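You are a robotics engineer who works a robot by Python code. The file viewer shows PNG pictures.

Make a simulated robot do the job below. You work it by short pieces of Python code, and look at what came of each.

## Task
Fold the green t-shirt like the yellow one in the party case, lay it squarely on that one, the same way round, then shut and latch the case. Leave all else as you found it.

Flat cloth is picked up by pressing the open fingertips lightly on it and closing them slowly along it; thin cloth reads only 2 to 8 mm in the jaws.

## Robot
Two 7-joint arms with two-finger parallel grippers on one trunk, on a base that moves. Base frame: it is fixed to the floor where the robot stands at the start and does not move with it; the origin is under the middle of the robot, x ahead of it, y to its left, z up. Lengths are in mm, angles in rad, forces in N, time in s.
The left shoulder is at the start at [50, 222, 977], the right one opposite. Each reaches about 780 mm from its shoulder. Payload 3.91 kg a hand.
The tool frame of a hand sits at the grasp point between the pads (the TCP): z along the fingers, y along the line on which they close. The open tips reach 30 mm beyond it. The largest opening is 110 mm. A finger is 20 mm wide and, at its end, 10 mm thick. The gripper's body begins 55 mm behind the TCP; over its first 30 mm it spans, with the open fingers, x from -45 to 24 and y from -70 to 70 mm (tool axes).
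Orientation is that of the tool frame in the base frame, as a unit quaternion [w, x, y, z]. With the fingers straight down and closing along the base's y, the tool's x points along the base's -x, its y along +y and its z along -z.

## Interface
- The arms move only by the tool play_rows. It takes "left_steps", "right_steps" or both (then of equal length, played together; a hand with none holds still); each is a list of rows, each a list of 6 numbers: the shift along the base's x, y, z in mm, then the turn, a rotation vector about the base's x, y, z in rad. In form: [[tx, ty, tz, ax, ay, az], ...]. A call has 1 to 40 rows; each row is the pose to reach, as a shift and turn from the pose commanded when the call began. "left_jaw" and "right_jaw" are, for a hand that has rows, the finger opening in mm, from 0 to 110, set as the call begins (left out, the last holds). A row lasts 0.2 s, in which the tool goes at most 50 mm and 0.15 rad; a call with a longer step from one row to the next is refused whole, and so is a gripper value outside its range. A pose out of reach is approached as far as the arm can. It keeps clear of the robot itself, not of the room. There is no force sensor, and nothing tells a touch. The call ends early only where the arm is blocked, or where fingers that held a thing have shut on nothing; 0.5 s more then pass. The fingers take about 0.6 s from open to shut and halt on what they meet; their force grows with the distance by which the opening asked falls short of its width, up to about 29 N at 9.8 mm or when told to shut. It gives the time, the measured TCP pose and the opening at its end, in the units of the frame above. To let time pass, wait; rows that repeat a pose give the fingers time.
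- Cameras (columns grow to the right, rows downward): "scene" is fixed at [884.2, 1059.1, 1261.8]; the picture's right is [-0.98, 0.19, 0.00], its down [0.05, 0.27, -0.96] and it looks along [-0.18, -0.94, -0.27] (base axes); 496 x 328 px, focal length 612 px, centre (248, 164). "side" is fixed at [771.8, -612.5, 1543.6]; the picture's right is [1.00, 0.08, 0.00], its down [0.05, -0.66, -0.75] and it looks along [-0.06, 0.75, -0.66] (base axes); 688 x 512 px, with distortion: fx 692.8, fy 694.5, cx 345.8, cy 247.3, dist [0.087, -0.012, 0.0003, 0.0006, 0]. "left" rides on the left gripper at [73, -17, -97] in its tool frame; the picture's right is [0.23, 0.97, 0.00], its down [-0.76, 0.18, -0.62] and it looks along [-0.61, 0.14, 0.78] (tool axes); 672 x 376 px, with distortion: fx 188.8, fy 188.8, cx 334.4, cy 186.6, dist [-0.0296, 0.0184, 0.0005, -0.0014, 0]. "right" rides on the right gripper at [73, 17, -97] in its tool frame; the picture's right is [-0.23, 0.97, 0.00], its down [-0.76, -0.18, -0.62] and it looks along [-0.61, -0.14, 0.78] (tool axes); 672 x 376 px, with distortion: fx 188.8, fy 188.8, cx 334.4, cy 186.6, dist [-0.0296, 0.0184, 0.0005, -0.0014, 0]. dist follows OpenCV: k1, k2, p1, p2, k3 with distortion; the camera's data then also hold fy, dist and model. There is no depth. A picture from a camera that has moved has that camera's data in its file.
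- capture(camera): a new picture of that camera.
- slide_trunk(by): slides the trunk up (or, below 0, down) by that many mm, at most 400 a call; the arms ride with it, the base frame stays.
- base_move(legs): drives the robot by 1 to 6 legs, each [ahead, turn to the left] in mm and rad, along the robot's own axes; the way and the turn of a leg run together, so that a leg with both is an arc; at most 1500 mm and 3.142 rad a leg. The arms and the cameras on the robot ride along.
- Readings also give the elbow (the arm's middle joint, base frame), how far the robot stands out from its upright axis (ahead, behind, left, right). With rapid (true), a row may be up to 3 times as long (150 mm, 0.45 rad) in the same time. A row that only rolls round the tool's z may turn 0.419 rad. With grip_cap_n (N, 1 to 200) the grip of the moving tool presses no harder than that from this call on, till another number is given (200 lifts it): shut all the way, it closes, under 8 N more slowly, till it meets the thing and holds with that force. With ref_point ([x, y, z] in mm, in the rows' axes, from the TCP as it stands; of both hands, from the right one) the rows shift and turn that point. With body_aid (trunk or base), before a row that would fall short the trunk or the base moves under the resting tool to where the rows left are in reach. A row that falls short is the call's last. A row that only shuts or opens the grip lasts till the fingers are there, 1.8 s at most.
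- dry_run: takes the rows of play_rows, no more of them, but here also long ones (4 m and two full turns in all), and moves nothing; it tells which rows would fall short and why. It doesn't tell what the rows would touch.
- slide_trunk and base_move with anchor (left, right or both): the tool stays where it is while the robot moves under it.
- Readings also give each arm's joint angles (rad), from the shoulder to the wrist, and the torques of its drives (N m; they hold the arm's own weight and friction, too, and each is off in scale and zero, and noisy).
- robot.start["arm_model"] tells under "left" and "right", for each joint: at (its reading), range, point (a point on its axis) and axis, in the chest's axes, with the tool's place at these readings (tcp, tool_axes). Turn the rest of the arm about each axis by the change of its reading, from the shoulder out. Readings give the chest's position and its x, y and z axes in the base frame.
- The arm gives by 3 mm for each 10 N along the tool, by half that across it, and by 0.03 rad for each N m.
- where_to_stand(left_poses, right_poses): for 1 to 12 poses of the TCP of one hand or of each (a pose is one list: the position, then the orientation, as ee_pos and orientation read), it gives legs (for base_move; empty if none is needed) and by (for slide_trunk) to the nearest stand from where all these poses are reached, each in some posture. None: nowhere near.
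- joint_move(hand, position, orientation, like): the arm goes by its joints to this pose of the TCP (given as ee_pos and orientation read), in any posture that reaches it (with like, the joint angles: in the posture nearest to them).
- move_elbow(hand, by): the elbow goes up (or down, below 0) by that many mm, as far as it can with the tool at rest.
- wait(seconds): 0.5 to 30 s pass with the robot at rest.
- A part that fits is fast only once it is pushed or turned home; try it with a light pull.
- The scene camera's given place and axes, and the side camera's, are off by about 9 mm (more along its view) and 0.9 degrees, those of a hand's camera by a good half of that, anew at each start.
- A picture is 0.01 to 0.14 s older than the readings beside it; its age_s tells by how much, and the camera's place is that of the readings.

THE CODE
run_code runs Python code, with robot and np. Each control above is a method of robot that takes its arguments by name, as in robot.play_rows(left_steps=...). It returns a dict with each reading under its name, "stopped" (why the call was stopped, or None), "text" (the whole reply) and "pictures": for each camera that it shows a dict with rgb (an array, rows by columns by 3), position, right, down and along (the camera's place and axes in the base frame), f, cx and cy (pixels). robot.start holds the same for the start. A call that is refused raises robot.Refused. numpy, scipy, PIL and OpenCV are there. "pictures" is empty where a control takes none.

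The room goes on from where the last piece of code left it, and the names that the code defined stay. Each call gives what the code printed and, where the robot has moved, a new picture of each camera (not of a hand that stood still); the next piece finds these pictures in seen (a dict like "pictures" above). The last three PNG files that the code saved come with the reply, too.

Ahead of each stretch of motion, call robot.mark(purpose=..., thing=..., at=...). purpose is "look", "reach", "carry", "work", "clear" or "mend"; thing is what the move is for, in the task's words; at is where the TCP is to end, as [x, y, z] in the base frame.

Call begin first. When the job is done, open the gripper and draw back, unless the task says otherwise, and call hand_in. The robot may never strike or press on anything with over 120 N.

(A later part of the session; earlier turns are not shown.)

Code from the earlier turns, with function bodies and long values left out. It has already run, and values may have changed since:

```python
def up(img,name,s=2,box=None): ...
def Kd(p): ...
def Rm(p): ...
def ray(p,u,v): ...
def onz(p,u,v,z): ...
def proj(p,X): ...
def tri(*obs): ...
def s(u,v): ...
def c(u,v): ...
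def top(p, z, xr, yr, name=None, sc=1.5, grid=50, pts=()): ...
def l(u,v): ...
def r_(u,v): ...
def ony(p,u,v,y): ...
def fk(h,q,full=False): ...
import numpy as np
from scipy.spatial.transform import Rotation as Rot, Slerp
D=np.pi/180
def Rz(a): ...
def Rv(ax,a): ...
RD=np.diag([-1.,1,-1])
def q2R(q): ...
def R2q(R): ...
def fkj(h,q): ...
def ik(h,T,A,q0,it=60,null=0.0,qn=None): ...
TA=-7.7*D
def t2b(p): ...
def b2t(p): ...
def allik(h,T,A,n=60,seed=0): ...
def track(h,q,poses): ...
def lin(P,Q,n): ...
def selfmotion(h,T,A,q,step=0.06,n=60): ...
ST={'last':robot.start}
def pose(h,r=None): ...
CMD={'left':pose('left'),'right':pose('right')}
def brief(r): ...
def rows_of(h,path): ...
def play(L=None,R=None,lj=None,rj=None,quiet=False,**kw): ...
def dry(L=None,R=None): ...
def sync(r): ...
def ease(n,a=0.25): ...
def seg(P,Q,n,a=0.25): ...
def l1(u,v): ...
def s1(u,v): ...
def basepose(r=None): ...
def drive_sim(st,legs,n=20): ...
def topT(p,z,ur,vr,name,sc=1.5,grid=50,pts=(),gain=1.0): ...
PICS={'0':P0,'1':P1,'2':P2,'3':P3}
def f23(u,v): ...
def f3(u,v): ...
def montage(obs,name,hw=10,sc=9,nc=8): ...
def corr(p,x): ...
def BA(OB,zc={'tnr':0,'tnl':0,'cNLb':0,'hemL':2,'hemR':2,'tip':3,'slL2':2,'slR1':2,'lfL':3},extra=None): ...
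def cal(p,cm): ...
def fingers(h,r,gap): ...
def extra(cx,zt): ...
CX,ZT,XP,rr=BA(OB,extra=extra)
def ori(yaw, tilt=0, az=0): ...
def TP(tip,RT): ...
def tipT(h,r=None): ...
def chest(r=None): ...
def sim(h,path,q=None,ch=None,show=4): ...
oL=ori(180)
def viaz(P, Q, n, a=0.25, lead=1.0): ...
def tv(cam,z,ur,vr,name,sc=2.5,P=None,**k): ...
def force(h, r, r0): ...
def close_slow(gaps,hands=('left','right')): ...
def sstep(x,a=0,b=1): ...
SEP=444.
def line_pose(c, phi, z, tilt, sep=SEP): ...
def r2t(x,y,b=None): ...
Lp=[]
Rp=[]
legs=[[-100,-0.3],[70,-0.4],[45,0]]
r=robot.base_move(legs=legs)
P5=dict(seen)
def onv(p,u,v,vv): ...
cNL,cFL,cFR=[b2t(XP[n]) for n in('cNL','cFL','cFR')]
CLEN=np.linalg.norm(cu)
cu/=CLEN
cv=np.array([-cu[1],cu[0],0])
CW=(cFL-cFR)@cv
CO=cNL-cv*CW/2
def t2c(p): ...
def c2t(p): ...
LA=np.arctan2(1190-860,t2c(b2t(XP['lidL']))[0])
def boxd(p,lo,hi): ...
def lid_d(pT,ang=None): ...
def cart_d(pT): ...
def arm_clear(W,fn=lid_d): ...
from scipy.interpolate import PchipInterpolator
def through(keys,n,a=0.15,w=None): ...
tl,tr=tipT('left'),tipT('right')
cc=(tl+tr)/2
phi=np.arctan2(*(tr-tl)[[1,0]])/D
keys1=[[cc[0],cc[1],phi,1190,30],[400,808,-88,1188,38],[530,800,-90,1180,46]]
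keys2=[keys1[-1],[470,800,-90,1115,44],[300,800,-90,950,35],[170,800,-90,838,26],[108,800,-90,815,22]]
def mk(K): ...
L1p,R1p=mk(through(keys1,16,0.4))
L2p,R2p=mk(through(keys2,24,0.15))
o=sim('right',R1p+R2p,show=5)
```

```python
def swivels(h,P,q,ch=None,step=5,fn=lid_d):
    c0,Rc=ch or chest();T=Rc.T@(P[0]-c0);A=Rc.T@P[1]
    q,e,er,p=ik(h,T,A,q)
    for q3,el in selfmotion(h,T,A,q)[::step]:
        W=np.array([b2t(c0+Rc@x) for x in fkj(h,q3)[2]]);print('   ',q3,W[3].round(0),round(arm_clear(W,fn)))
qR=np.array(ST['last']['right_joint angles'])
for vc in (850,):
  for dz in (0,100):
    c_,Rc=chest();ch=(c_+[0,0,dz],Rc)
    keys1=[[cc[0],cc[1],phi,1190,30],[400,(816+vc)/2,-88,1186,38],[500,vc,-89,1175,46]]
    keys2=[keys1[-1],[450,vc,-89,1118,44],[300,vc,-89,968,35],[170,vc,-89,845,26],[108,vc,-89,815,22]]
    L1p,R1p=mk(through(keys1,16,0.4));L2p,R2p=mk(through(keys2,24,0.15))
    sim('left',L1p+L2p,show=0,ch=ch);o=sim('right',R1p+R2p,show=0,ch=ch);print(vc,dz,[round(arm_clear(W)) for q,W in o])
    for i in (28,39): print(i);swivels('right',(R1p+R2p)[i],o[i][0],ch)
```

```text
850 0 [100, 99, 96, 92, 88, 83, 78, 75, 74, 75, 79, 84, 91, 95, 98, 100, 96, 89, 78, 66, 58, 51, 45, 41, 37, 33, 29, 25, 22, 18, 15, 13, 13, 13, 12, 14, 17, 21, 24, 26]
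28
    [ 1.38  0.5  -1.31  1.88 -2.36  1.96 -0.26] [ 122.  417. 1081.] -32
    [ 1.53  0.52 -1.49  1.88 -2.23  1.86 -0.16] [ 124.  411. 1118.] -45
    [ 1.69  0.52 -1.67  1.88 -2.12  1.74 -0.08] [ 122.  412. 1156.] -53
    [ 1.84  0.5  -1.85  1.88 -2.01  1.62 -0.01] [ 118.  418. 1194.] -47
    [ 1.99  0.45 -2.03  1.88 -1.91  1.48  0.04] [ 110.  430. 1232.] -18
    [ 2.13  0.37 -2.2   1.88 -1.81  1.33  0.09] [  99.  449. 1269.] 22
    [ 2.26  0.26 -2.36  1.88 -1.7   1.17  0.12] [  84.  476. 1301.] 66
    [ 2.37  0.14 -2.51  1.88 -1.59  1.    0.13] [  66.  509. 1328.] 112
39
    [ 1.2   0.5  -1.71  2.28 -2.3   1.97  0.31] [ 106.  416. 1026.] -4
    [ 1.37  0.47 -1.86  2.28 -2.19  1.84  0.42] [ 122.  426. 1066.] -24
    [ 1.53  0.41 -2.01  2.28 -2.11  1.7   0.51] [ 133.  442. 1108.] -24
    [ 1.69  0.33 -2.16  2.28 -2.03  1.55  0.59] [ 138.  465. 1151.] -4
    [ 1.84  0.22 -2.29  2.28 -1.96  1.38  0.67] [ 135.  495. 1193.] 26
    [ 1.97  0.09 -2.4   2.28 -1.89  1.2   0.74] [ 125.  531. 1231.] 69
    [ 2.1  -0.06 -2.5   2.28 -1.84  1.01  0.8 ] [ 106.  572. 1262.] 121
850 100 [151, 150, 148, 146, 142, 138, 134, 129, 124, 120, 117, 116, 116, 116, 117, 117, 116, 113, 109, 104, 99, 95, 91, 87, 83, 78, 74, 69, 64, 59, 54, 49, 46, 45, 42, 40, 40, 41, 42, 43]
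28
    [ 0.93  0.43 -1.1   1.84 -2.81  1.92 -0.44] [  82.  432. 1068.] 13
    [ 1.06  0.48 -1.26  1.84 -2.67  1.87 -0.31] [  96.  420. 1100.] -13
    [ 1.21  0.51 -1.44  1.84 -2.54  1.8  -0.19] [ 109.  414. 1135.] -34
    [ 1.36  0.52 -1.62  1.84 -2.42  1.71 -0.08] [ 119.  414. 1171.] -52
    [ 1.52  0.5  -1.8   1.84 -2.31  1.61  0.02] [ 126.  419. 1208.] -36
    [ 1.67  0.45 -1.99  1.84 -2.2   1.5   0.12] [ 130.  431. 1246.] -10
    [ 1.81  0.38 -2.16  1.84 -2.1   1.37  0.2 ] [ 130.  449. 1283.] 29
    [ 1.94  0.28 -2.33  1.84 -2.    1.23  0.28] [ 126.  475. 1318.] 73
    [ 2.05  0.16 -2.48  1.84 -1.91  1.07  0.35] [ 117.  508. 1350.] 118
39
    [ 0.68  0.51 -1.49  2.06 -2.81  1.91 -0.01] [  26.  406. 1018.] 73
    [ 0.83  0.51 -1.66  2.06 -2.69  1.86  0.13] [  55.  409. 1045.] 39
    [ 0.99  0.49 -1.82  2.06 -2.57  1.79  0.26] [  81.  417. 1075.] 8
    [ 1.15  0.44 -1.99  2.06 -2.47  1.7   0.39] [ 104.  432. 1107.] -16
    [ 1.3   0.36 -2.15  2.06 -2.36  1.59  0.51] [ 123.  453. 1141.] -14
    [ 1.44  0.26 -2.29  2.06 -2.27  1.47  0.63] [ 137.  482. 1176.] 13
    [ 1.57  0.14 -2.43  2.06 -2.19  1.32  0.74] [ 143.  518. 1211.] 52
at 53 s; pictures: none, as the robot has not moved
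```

```python
vc=850
keys1=[[cc[0],cc[1],phi,1190,30],[400,(816+vc)/2,-88,1186,38],[500,vc,-89,1175,46]]
keys2=[keys1[-1],[450,vc,-89,1118,44],[300,vc,-89,968,35],[170,vc,-89,845,26],[108,vc,-89,815,22]]
L1p,R1p=mk(through(keys1,16,0.45));L2p,R2p=mk(through(keys2,24,0.15))
robot.mark(purpose='carry',thing='green t-shirt',at=[float(x) for x in R2p[-1][0]])
r=robot.move_elbow(hand='right',by=40);ST['last']=r;brief(r)
dry(L1p+L2p,R1p+R2p)
o=sim('right',R1p+R2p,show=8);print([round(arm_clear(W)) for q,W in o])
r=play(L1p,R1p)
o=sim('right',R2p,show=8);print([round(arm_clear(W)) for q,W in o])
```

```text
t 53.6 stopped None base [287.3, 632.5, -0.042] chest [290.1, 631.0, 1127.1] out [480.0, 290.0, 520.0, 400.0]
  left tcp(T) [ 209.2 1036.1 1216.6] gap 4.0 elbow(T) [ -70. 1204. 1247.] q [ 2.26  0.95 -1.58  1.75 -1.45  1.67 -0.77] tq [ 7.14 -2.58  3.9  -2.1  -0.37 -0.29  0.  ]
  right tcp(T) [ 247.3  602.8 1217.6] gap 4.6 elbow(T) [ -19.  421. 1375.] q [ 2.71  0.43 -2.22  1.7  -1.2   1.46 -0.54] tq [ 9.87 -0.66  2.85 -4.99 -0.55 -0.03  0.12]
dry: every row is in reach
r 0 e 0.0 0.0 q [ 2.71  0.43 -2.22  1.7  -1.2   1.46 -0.55] elb [ -18.  422. 1374.] wr [ 154.  654. 1374.]
r 8 e 0.0 0.0 q [ 2.41  0.21 -2.28  1.16 -1.34  1.32 -0.67] elb [  55.  492. 1337.] wr [ 278.  675. 1353.]
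r 16 e 0.1 0.0 q [ 2.15  0.01 -2.3   0.65 -1.4   1.2  -0.79] elb [ 101.  554. 1278.] wr [ 350.  693. 1320.]
r 24 e 0.0 0.0 q [ 2.34  0.19 -2.43  1.59 -1.55  1.09 -0.14] elb [  70.  494. 1322.] wr [ 240.  694. 1201.]
r 32 e 0.0 0.0 q [ 2.23  0.12 -2.48  2.08 -1.74  1.04  0.42] elb [  90.  518. 1298.] wr [ 121.  694. 1072.]
r 39 e 0.0 0.0 q [ 2.06 -0.01 -2.47  2.28 -1.86  1.08  0.78] elb [ 113.  558. 1252.] wr [  32.  695. 1011.]
[153, 151, 148, 143, 138, 131, 124, 117, 111, 108, 107, 108, 110, 113, 114, 115, 113, 109, 103, 99, 97, 96, 96, 96, 97, 97, 97, 96, 96, 95, 94, 93, 93, 93, 95, 97, 99, 101, 102, 103]
t 57.6 stopped None base [287.3, 632.5, -0.042] chest [290.3, 630.7, 1127.2] out [760.0, 290.0, 350.0, 290.0]
  left tcp(T) [ 474.8 1070.7 1195.6] gap 4.0 elbow(T) [  68. 1063. 1226.] q [ 1.92  0.33 -1.54  0.46 -1.61  1.13 -1.5 ] tq [12.68 -0.9   1.8  -0.57 -0.07 -0.61 -0.04]
  right tcp(T) [ 483.9  637.6 1197.1] gap 4.6 elbow(T) [ 107.  553. 1267.] q [ 2.1   0.02 -2.16  0.6  -1.54  1.25 -0.81] tq [17.35  1.66  1.15 -4.37 -0.68 -0.48  0.19]
r 0 e 0.2 0.0 q [ 2.11  0.04 -2.16  0.65 -1.54  1.24 -0.79] elb [ 106.  548. 1270.] wr [ 350.  693. 1320.]
r 8 e 0.0 0.0 q [ 2.25  0.28 -2.28  1.59 -1.68  1.22 -0.15] elb [  85.  471. 1299.] wr [ 240.  694. 1201.]
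r 16 e 0.0 0.0 q [ 2.12  0.25 -2.35  2.08 -1.82  1.22  0.38] elb [ 107.  482. 1267.] wr [ 121.  694. 1072.]
r 23 e 0.0 0.0 q [ 1.93  0.13 -2.37  2.28 -1.91  1.26  0.72] elb [ 129.  520. 1220.] wr [  32.  695. 1011.]
[103, 97, 88, 80, 74, 70, 67, 64, 62, 59, 57, 55, 53, 50, 48, 46, 45, 45, 47, 47, 49, 52, 54, 55]
at 58 s; pictures: scene, right, left, side
```

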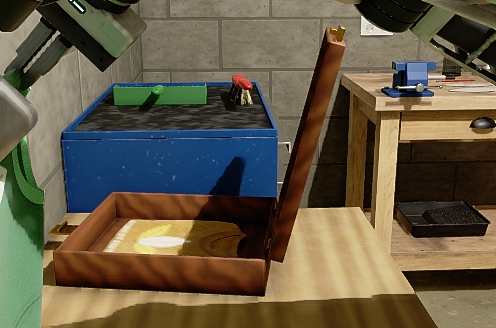

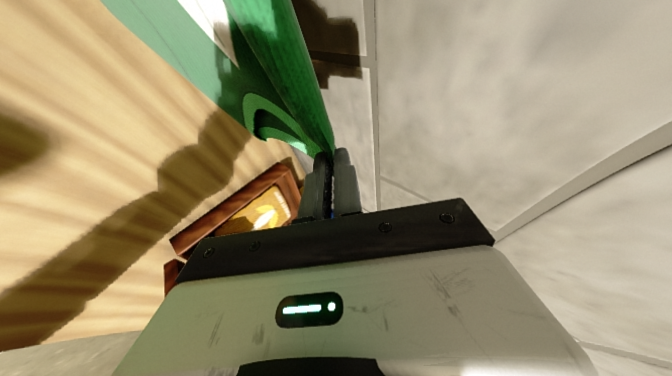

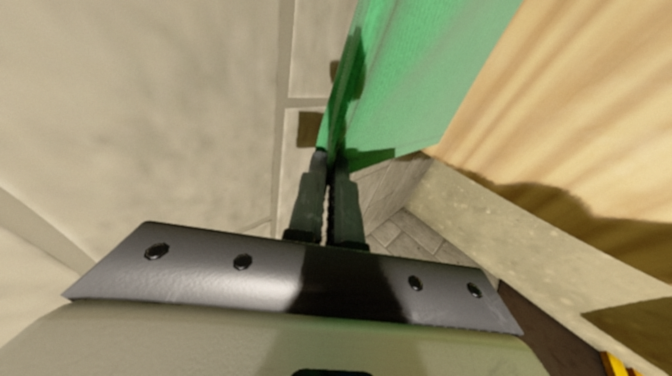

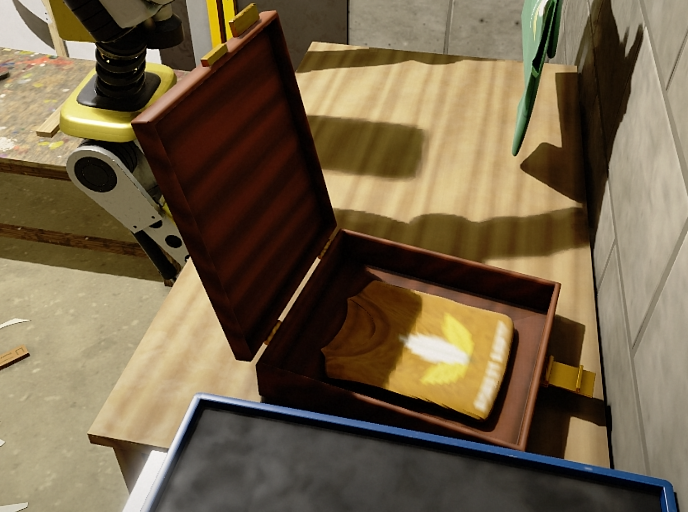

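```python
def ik_fix(h,T,A,q0,j,val):
    q=np.array(q0,float);q[j]=val;W=np.array([1,1,1,300,300,300.]);fr=np.ones(7);fr[j]=0
    for k in range(60):
        t,a,p,J=fkj(h,q);e=np.r_[T-t,Rot.from_matrix(A@a.T).as_rotvec()]*W
        if np.linalg.norm(e)<.3: break
        Jf=J*W[:,None]*fr;dq=Jf.T@np.linalg.solve(Jf@Jf.T+25*np.eye(6),e);n=np.abs(dq).max()
        q=q+dq*min(1,.3/n)
    return q,np.linalg.norm(e),p
def clear_q3(h,path,vals=(-1.85,-2.0,-2.15,-2.3),ch=None,fn=lid_d,st=3):
    c0,Rc=ch or chest()
    for val in vals:
        q=np.array(ST['last'][h+'_joint angles']);out=[]
        for T,A in path:
            q,e,p=ik_fix(h,Rc.T@(T-c0),Rc.T@A,q,2,val)
            W=np.array([b2t(c0+Rc@x) for x in p]);out.append(round(arm_clear(W,fn)) if e<2 else None)
        print('  q3',val,out[::st],'end elbow',W[3].round(0),q)
def line_pose2(k):
    c=k[:2];phi,z,tilt,inp=k[2:6]
    Rr=Rz(phi*D)@Rv([1,0,0],tilt*D); d=np.array([np.cos(phi*D),np.sin(phi*D),0]);c3=np.array([c[0],c[1],z])
    return TP(c3-d*SEP/2,Rr@oL),TP(c3+d*SEP/2+[0,0,2.5],Rr@ori(0,inp,0))
def mk2(K):
    o=[line_pose2(k) for k in K];return [a for a,b in o],[b for a,b in o]
for vc2,inp,dz in ((850,18,0),(870,36,0),(870,36,100),(880,40,60)):
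    keys2=[[500,850,-89,1175,46,18],[450,(850+vc2)/2,-89,1118,44,(18+inp)/2],[300,vc2,-89,968,35,inp],[170,vc2,-89,845,26,inp],[108,vc2,-89,815,22,inp]]
    L2p,R2p=mk2(through(keys2,24,0.15));c_,Rc=chest();print(vc2,inp,dz)
    clear_q3('right',R2p,ch=(c_+[0,0,dz],Rc))
```

```text
850 18 0
  q3 -1.85 [84, 43, 3, -25, -47, -52, -43, -28] end elbow [ 122.  425. 1063.] [ 1.35  0.47 -1.85  2.28 -2.2   1.85  0.41]
  q3 -2.0 [93, 56, 23, -2, -23, -43, -40, -29] end elbow [ 133.  440. 1104.] [ 1.52  0.42 -2.    2.28 -2.11  1.72  0.5 ]
  q3 -2.15 [102, 73, 48, 28, 9, -9, -21, -9] end elbow [ 138.  464. 1149.] [ 1.68  0.33 -2.15  2.28 -2.03  1.56  0.59]
  q3 -2.3 [113, 92, 76, 63, 49, 32, 22, 26] end elbow [ 135.  499. 1197.] [ 1.86  0.2  -2.3   2.28 -1.95  1.36  0.68]
870 36 0
  q3 -1.85 [87, 71, 50, 38, 31, 29, 34, 43] end elbow [ 132.  508. 1043.] [ 1.3   0.19 -1.85  1.98 -2.04  2.1   0.48]
  q3 -2.0 [95, 83, 66, 55, 45, 42, 47, 57] end elbow [ 141.  527. 1089.] [ 1.47  0.12 -2.    1.98 -1.89  1.93  0.56]
  q3 -2.15 [104, 98, 87, 80, 72, 64, 69, 82] end elbow [ 142.  554. 1138.] [ 1.64  0.03 -2.15  1.98 -1.74  1.74  0.61]
  q3 -2.3 [114, 113, 110, 109, 106, 101, 102, 117] end elbow [ 129.  592. 1187.] [ 1.82 -0.11 -2.3   1.98 -1.6   1.51  0.63]
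870 36 100
  q3 -1.85 [89, 82, 66, 50, 37, 33, 38, 50] end elbow [  93.  503. 1061.] [ 0.99  0.19 -1.85  1.75 -2.41  2.04  0.32]
  q3 -2.0 [104, 98, 85, 73, 57, 46, 48, 54] end elbow [ 112.  519. 1093.] [ 1.13  0.14 -2.    1.75 -2.24  1.93  0.44]
  q3 -2.15 [120, 117, 108, 99, 85, 70, 67, 72] end elbow [ 126.  541. 1128.] [ 1.27  0.07 -2.15  1.75 -2.08  1.79  0.53]
  q3 -2.3 [136, 137, 133, 128, 119, 103, 95, 99] end elbow [ 133.  571. 1164.] [ 1.4  -0.04 -2.3   1.75 -1.93  1.63  0.6 ]
880 40 60
  q3 -1.85 [85, 84, 72, 64, 57, 54, 57, 67] end elbow [ 107.  525. 1044.] [ 1.09  0.12 -1.85  1.75 -2.25  2.13  0.38]
  q3 -2.0 [97, 98, 90, 82, 72, 67, 69, 76] end elbow [ 124.  542. 1081.] [ 1.24  0.07 -2.    1.75 -2.07  2.    0.48]
  q3 -2.15 [110, 114, 110, 105, 96, 87, 89, 96] end elbow [ 133.  566. 1121.] [ 1.38 -0.01 -2.15  1.75 -1.9   1.84  0.56]
  q3 -2.3 [124, 131, 132, 133, 127, 119, 117, 125] end elbow [ 132.  597. 1162.] [ 1.53 -0.13 -2.3   1.75 -1.74  1.65  0.6 ]
at 58 s; pictures: none, as the robot has not moved
```

```python
keys2=[[500,850,-89,1175,46,18],[450,860,-89,1118,44,27],[300,870,-89,968,35,36],[170,870,-89.5,848,26,36],[108,870,-90,818,22,36]]
L2p,R2p=mk2(through(keys2,24,0.15));dry(L2p,R2p)
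r=play(L2p[:13],R2p[:13])
def clear_now(h,fn=lid_d):
    c0,Rc=chest();W=np.array([b2t(c0+Rc@x) for x in fkj(h,np.array(ST['last'][h+'_joint angles']))[2]]);return round(arm_clear(W,fn))
print(clear_now('right'))
```

```text
dry: every row is in reach
t 61.6 stopped None base [287.3, 632.5, -0.042] chest [290.3, 630.7, 1127.2] out [560.0, 290.0, 550.0, 290.0]
  left tcp(T) [ 276.4 1091.   989.2] gap 4.0 elbow(T) [ -80. 1235. 1150.] q [ 1.76  1.15 -1.74  1.85 -1.89  1.07 -0.85] tq [ 8.29 -1.53  5.52 -1.02 -0.27 -0.17 -0.05]
  right tcp(T) [286.9 665.8 986.9] gap 4.6 elbow(T) [ 114.  539. 1256.] q [ 2.06  0.07 -2.22  1.61 -1.67  1.59  0.11] tq [14.07  2.33  3.49 -3.81 -0.44  0.61  0.12]
87
at 62 s; pictures: scene, right, left, side
```

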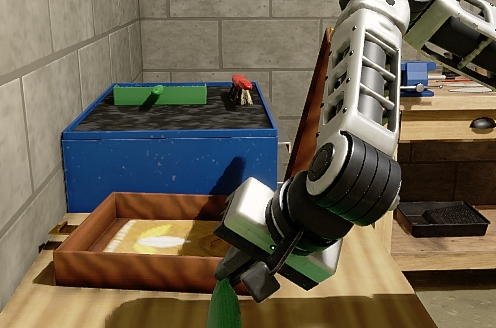

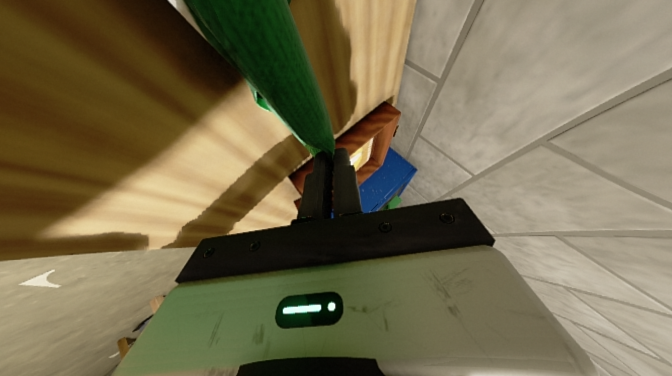

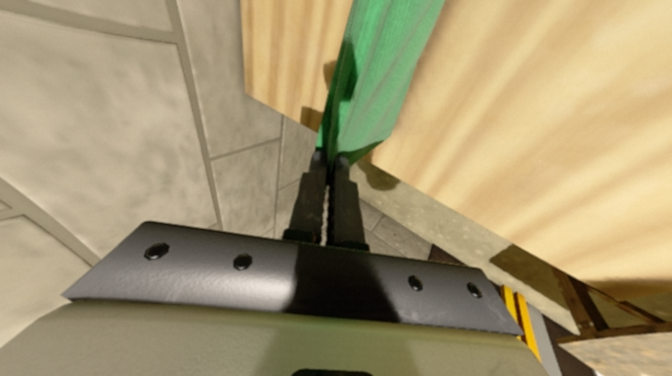

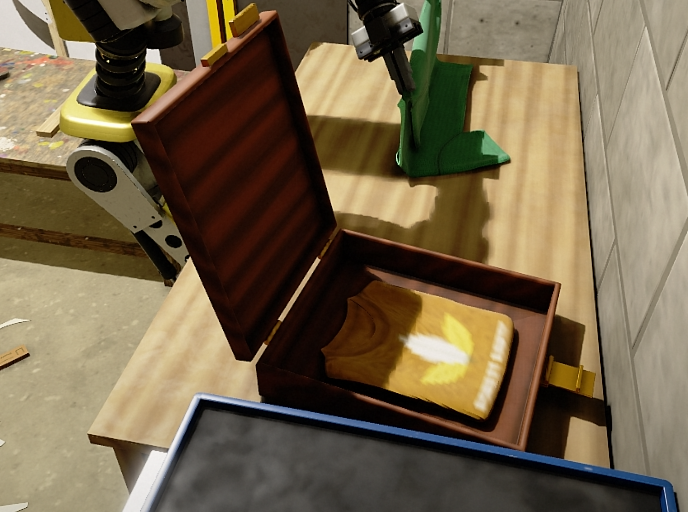

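```python
r=play(L2p[13:],R2p[13:]);print(clear_now('right'),tipT('left'),tipT('right'))
p=robot.capture(camera='side')['pictures']['side']
up(p['rgb'],'a.png',5,(290,30,560,200))
topT(cal(p,'side'),804,(0,560),(540,1180),'b.png',2.2,gain=1.3);
```

```text
t 65.7 stopped None base [287.3, 632.5, -0.042] chest [290.2, 630.7, 1127.2] out [400.0, 290.0, 580.0, 290.0]
  left tcp(T) [  97.3 1092.   845.9] gap 4.0 elbow(T) [-188. 1259. 1118.] q [ 1.51  1.52 -1.94  2.29 -2.17  0.98 -0.7 ] tq [ 3.88 -0.13  3.86  1.03 -0.23 -0.06  0.03]
  right tcp(T) [ 99.7 666.2 843. ] gap 4.6 elbow(T) [ 133.  582. 1177.] q [ 1.78 -0.07 -2.25  1.98 -1.61  1.57  0.64] tq [11.64  1.69  3.05 -0.65  0.08  0.61  0.07]
112 [ 108.46 1091.98  818.07] [108.85 648.57 820.48]
at 66 s; pictures: scene, right, left, side, a.png, b.png
```

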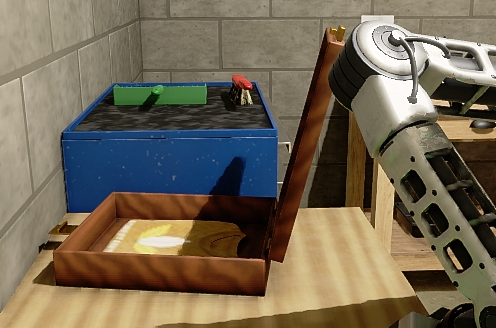

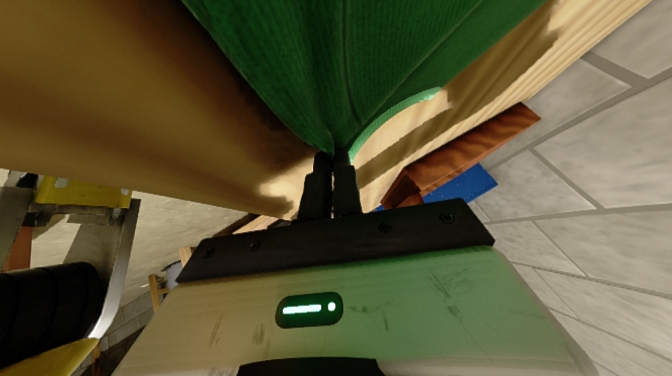

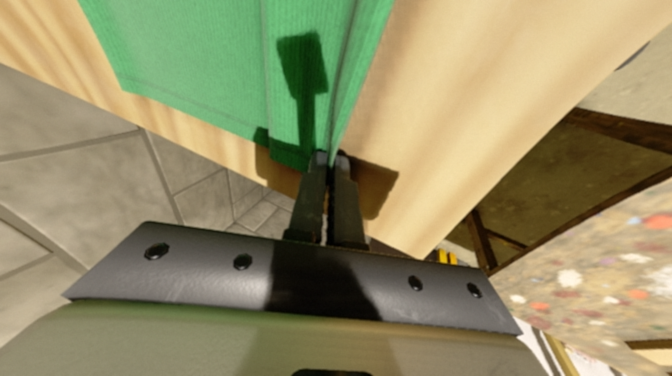

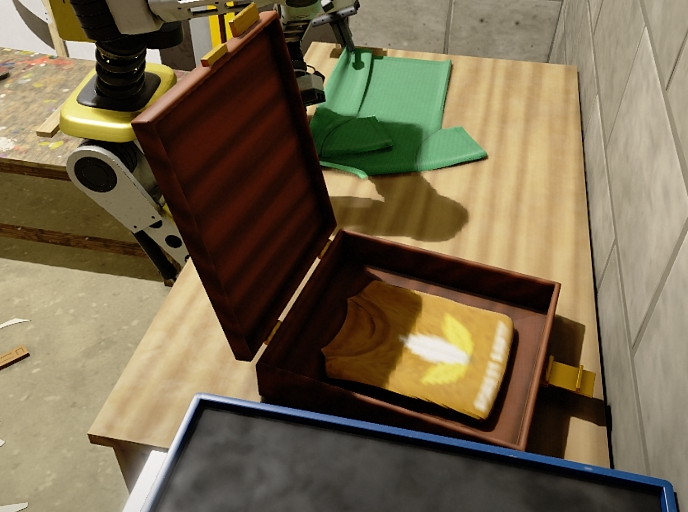

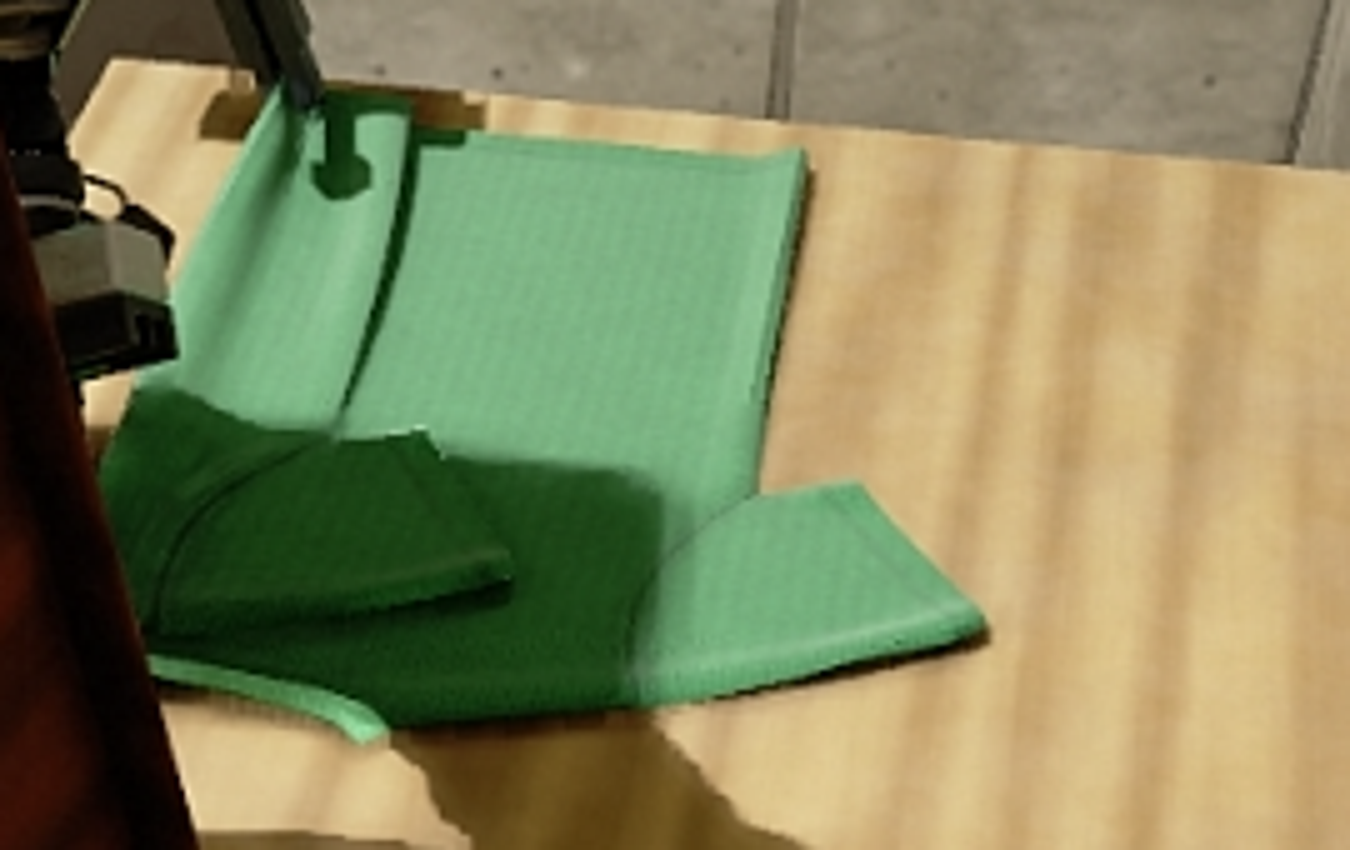

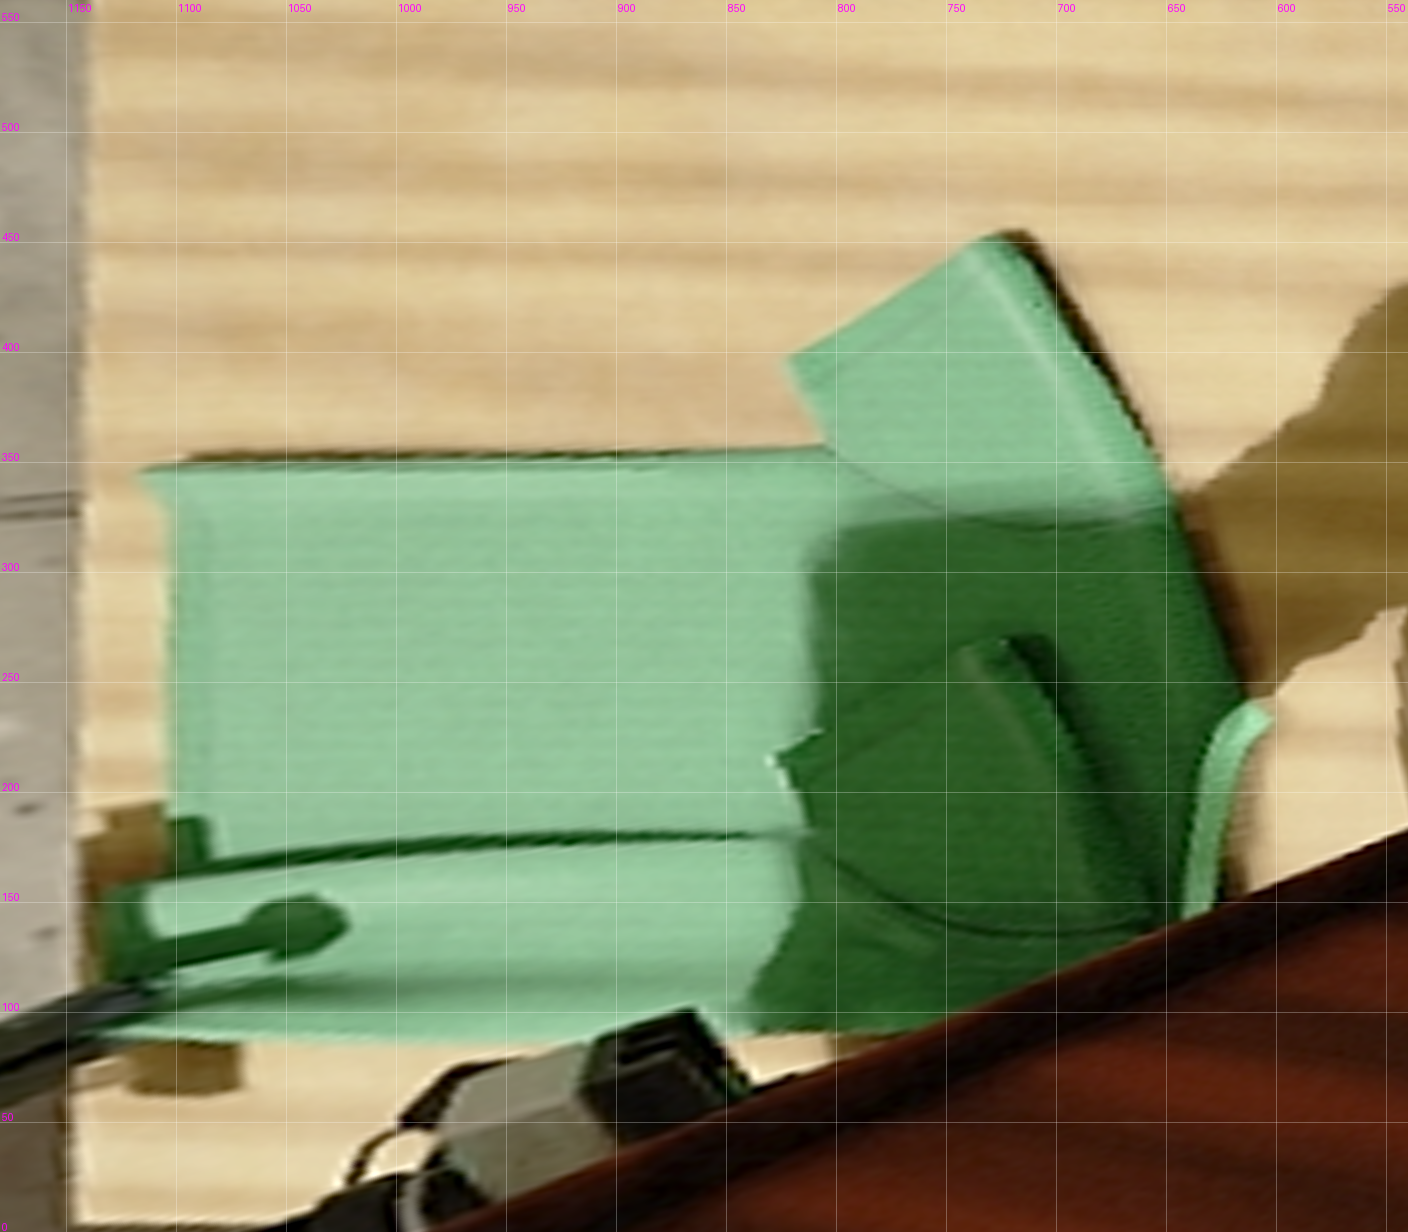

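```python
def oA(yaw,fwd=0,left=0):
    # yaw, then wrist leaning to the left (+v) by 'left', then fingers leaning forward (+u) by 'fwd'
    return Rv([0,-1,0],fwd*D)@Rv([-1,0,0],left*D)@Rz(yaw*D)@RD
def KP(k): return TP(k[:3],oA(*k[3:6]))
print(np.abs(KP([108,648,820.5,-90,22,36])[1]-CMD['right'][1]).max(),np.abs(KP([108,1092,818,90,22,0])[1]-CMD['left'][1]).max())
def kpath(keys,n,a=0.2): return [KP(k) for k in through(keys,n,a,w=[1,1,1,3,3,3])]
FW=72
th=basepose()[2];fw=FW*np.array([np.cos(th),np.sin(th),0])
GR=np.array([420,745,0.]);GL=np.array([329,1083,0.])
kR=[[108,648,820.5,-90,22,36],[94,668,856,-90,21,36],[130,700,895,-90,16,34],[260,730,900,-90,6,22],[*(GR-fw)[:2],865,-90,0,0]]
kL=[[108,1092,818,90,22,0],[92,1092,858,90,21,0],[120,1088,890,90,15,0],[200,1080,890,90,5,0],[*(GL-fw)[:2],865,90,0,0]]
Rp=kpath(kR,18);Lp=kpath(kL,18)
o=sim('right',Rp,show=6);clear_q3('right',Rp,st=2);oL_=sim('left',Lp,show=6);dry(Lp,Rp)
c_,Rc=chest();ch2=(c_+Rz(TA)@fw,Rc)
kR2=[[420,745,803,-90,0,0],[385,745,880,-90,0,10],[275,745,935,-90,5,28],[170,745,885,-90,12,38],[135,745,822,-90,15,40]]
Rf=kpath(kR2,20);sim('right',Rf,q=o[-1][0],ch=ch2);clear_q3('right',Rf,ch=ch2,st=2)
```

```text
1.3877787807814457e-16 3.0531133177191805e-16
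r 0 e 0.0 0.0 q [ 1.79 -0.08 -2.25  1.99 -1.61  1.58  0.65] elb [ 132.  583. 1179.] wr [ 39. 779. 989.]
r 6 e 0.0 0.0 q [ 1.89 -0.03 -2.04  1.75 -1.42  1.67  0.26] elb [ 127.  572. 1212.] wr [ 104.  826. 1076.]
r 12 e 0.0 0.0 q [ 1.76  0.04 -1.96  1.16 -1.42  1.54 -0.4 ] elb [ 138.  553. 1176.] wr [ 274.  797. 1106.]
r 17 e 0.0 0.0 q [ 1.61  0.08 -1.86  0.85 -1.35  1.39 -0.74] elb [ 143.  541. 1134.] wr [ 348.  738. 1085.]
  q3 -1.85 [50, 66, 83, 83, 79, 78, 78, 74, 73] end elbow [ 143.  541. 1133.] [ 1.61  0.08 -1.85  0.85 -1.36  1.39 -0.74]
  q3 -2.0 [64, 84, 101, 98, 91, 88, 85, 80, 78] end elbow [ 142.  547. 1148.] [ 1.67  0.06 -2.    0.85 -1.21  1.33 -0.76]
  q3 -2.15 [90, 112, 138, 130, 115, 105, 97, 89, 85] end elbow [ 140.  554. 1162.] [ 1.73  0.03 -2.15  0.85 -1.05  1.27 -0.79]
  q3 -2.3 [129, 160, 185, 169, 149, 130, 116, 101, 95] end elbow [ 136.  564. 1175.] [ 1.78 -0.01 -2.3   0.85 -0.89  1.21 -0.83]
l 0 e 0.0 0.0 q [ 1.51  1.53 -1.94  2.3  -2.17  0.99 -0.71] elb [-192. 1259. 1118.] wr [  24. 1092. 1024.]
l 6 e 0.0 0.0 q [ 1.67  1.47 -1.78  2.26 -1.81  1.28 -0.83] elb [-172. 1259. 1128.] wr [  60. 1088. 1102.]
l 12 e 0.0 0.0 q [ 1.67  1.05 -1.76  1.74 -1.58  1.4  -0.97] elb [ -54. 1224. 1140.] wr [ 194. 1079. 1108.]
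l 17 e 0.0 0.0 q [ 1.61  0.85 -1.77  1.43 -1.52  1.41 -1.09] elb [  -4. 1190. 1131.] wr [ 257. 1076. 1085.]
dry: every row is in reach
r 0 e 0.1 0.0 q [ 1.5   0.04 -1.89  0.77 -1.38  1.3  -0.76] elb [ 213.  559. 1101.] wr [ 419.  746. 1026.]
r 4 e 0.0 0.0 q [ 1.66  0.04 -1.92  0.96 -1.38  1.48 -0.6 ] elb [ 213.  558. 1148.] wr [ 391.  778. 1091.]
r 8 e 0.0 0.0 q [ 1.84  0.   -1.95  1.3  -1.36  1.67 -0.27] elb [ 203.  569. 1200.] wr [ 301.  831. 1130.]
r 12 e 0.0 0.0 q [ 1.89 -0.12 -1.98  1.59 -1.31  1.75  0.14] elb [ 193.  603. 1211.] wr [ 189.  869. 1097.]
r 16 e 0.0 0.0 q [ 1.77 -0.3  -2.09  1.68 -1.33  1.7   0.47] elb [ 182.  655. 1173.] wr [ 106.  885. 1016.]
r 19 e 0.0 0.0 q [ 1.71 -0.36 -2.15  1.66 -1.37  1.67  0.53] elb [ 178.  669. 1153.] wr [ 91. 887. 985.]
  q3 -1.85 [92, 90, 89, 89, 92, 98, 110, 124, 133, 138] end elbow [ 188.  622. 1048.] [ 1.31 -0.18 -1.85  1.66 -1.76  2.1   0.53]
  q3 -2.0 [95, 93, 92, 93, 97, 106, 119, 131, 140, 144] end elbow [ 191.  641. 1100.] [ 1.5  -0.25 -2.    1.66 -1.56  1.9   0.55]
  q3 -2.15 [99, 97, 97, 100, 108, 120, 134, 147, 152, 154] end elbow [ 178.  669. 1153.] [ 1.71 -0.35 -2.15  1.66 -1.37  1.67  0.53]
  q3 -2.3 [104, 103, 104, 110, 122, 137, 154, 168, 172, 171] end elbow [ 143.  705. 1203.] [ 1.93 -0.51 -2.3   1.66 -1.13  1.42  0.44]
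at 66 s; pictures: scene, side
```

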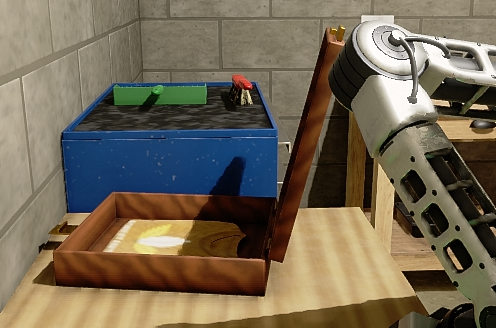

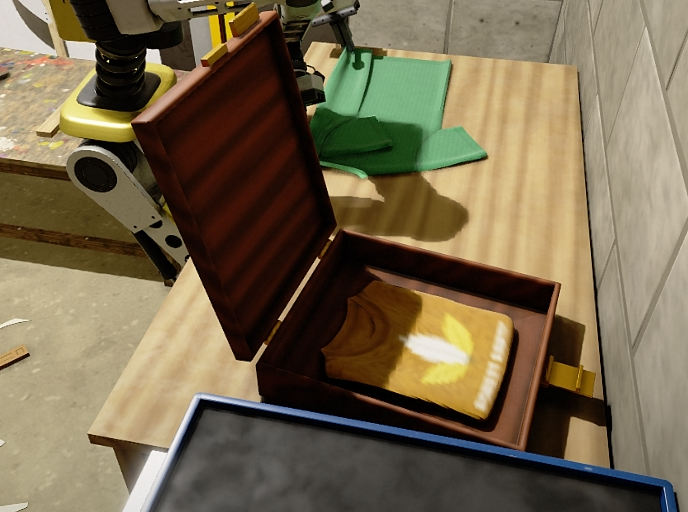

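```python
robot.mark(purpose='clear',thing='green t-shirt',at=[float(x) for x in Rp[4][0]])
r=play([CMD['left']]*2,[CMD['right']]*2,lj=38,rj=40,quiet=True)
robot.mark(purpose='reach',thing='green t-shirt',at=[float(x) for x in KP([420,745,803,-90,0,0])[0]])
r=play(Lp,Rp);print(clear_now('right'))
P6={c_:robot.capture(camera=c_)['pictures'][c_] for c_ in ('side','left','right')}
up(P6['side']['rgb'],'a.png',5,(290,30,560,200))
```

```text
t 70.5 stopped None base [287.3, 632.5, -0.042] chest [290.3, 630.6, 1127.3] out [630.0, 290.0, 500.0, 300.0]
  left tcp(T) [ 257.9 1076.1  895.2] gap 38.0 elbow(T) [  -2. 1188. 1137.] q [ 1.64  0.84 -1.81  1.42 -1.49  1.39 -1.1 ] tq [ 9.79 -0.43  4.89 -0.13 -0.03 -0.02  0.02]
  right tcp(T) [349.5 737.9 895.3] gap 40.6 elbow(T) [ 143.  541. 1133.] q [ 1.61  0.08 -1.85  0.85 -1.36  1.39 -0.74] tq [16.62  0.56  3.93 -1.61  0.08 -0.18  0.04]
73
at 71 s; pictures: scene, right, left, side, a.png
```

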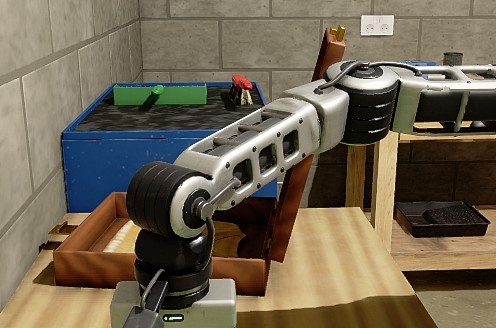

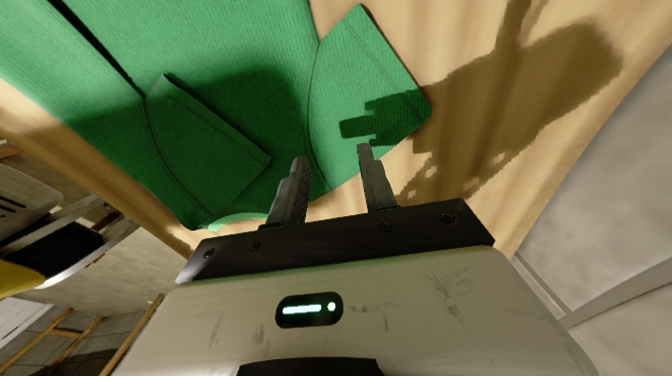

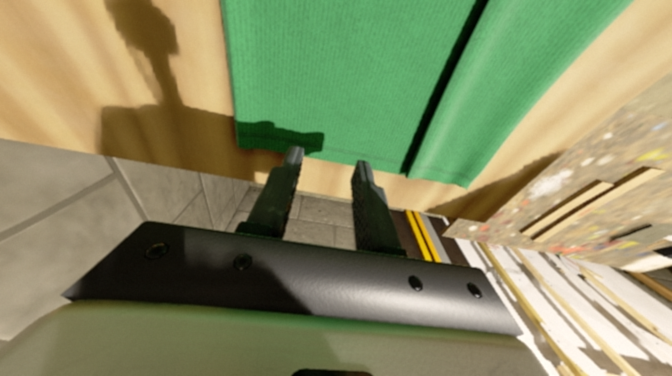

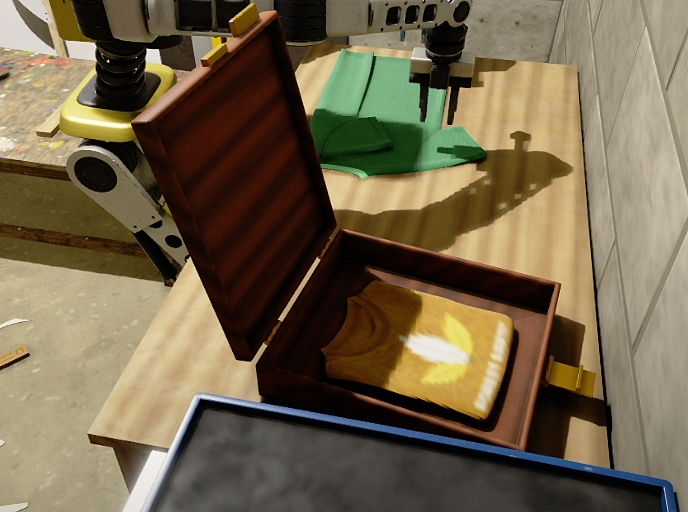

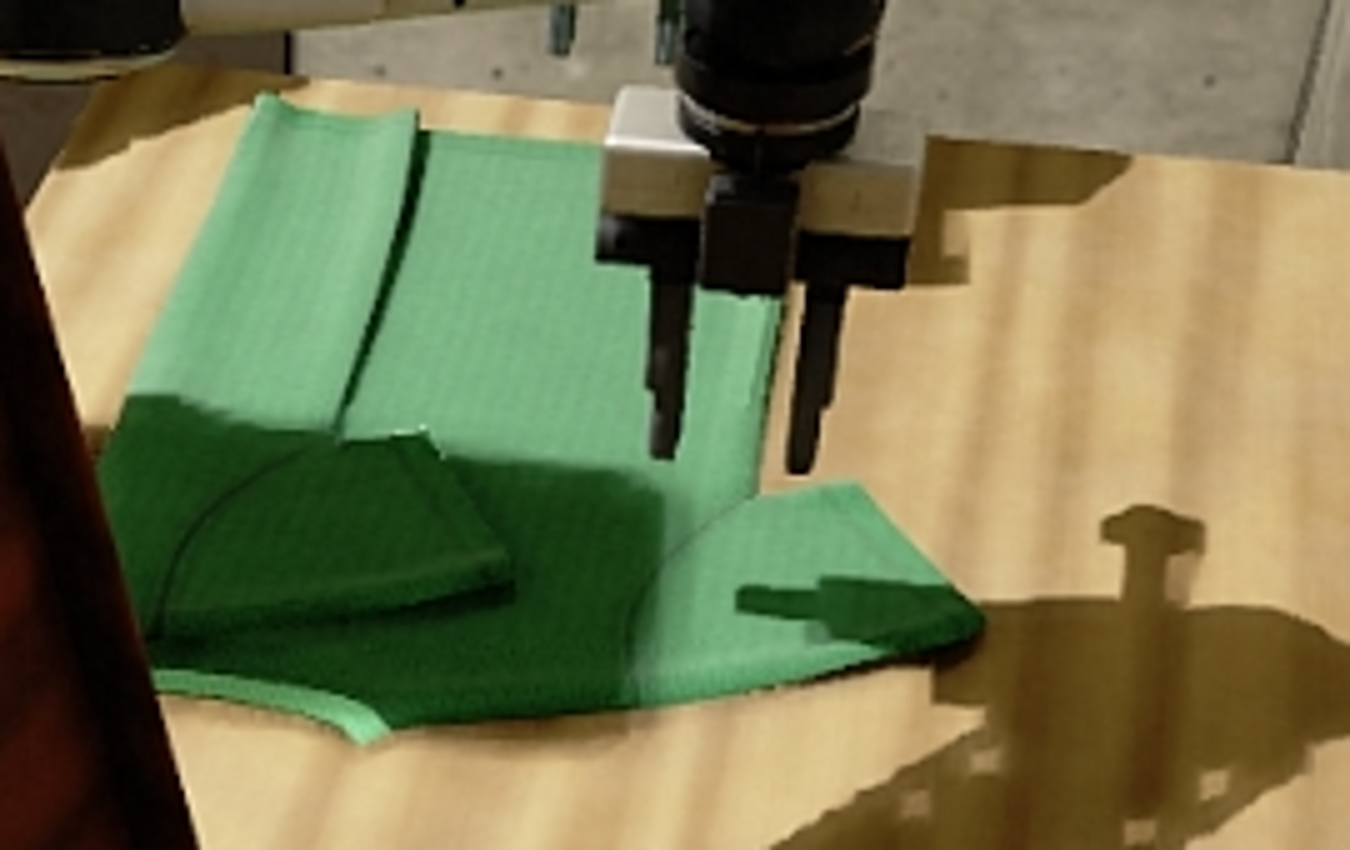

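```python
PICS['6']=P6
tv('right',806,(40,500),(570,920),'a.png',3,P=P6,pts=[(400,745),(440,745)],gain=1.4)
tv('left',806,(40,420),(900,1180),'b.png',3,P=P6,pts=[(310,1083),(348,1083)],gain=1.3)
r=robot.base_move(legs=[[FW,0]]);sync(r);print(basepose(),tipT('left'),tipT('right'))
```

```text
t 71.8 stopped None base [361.6, 629.5, -0.041] chest [362.5, 627.6, 1127.3] out [630.0, 290.0, 500.0, 300.0]
  left tcp(T) [ 329.6 1082.6  895. ] gap 38.0 elbow(T) [  69. 1195. 1137.] q [ 1.64  0.84 -1.81  1.42 -1.49  1.39 -1.09] tq [ 9.95 -0.37  4.65 -0.45  0.06  0.    0.01]
  right tcp(T) [420.6 745.  894.6] gap 40.6 elbow(T) [ 215.  548. 1133.] q [ 1.61  0.08 -1.85  0.85 -1.36  1.39 -0.73] tq [16.77  0.35  3.54 -2.18 -0.07 -0.12  0.07]
(np.float64(-153.4220551194136), np.float64(743.6488976680699), 0.09339035240356336) [ 329.49 1082.57  865.  ] [420.62 745.01 864.6 ]
at 72 s; pictures: scene, right, left, side, a.png, b.png
```

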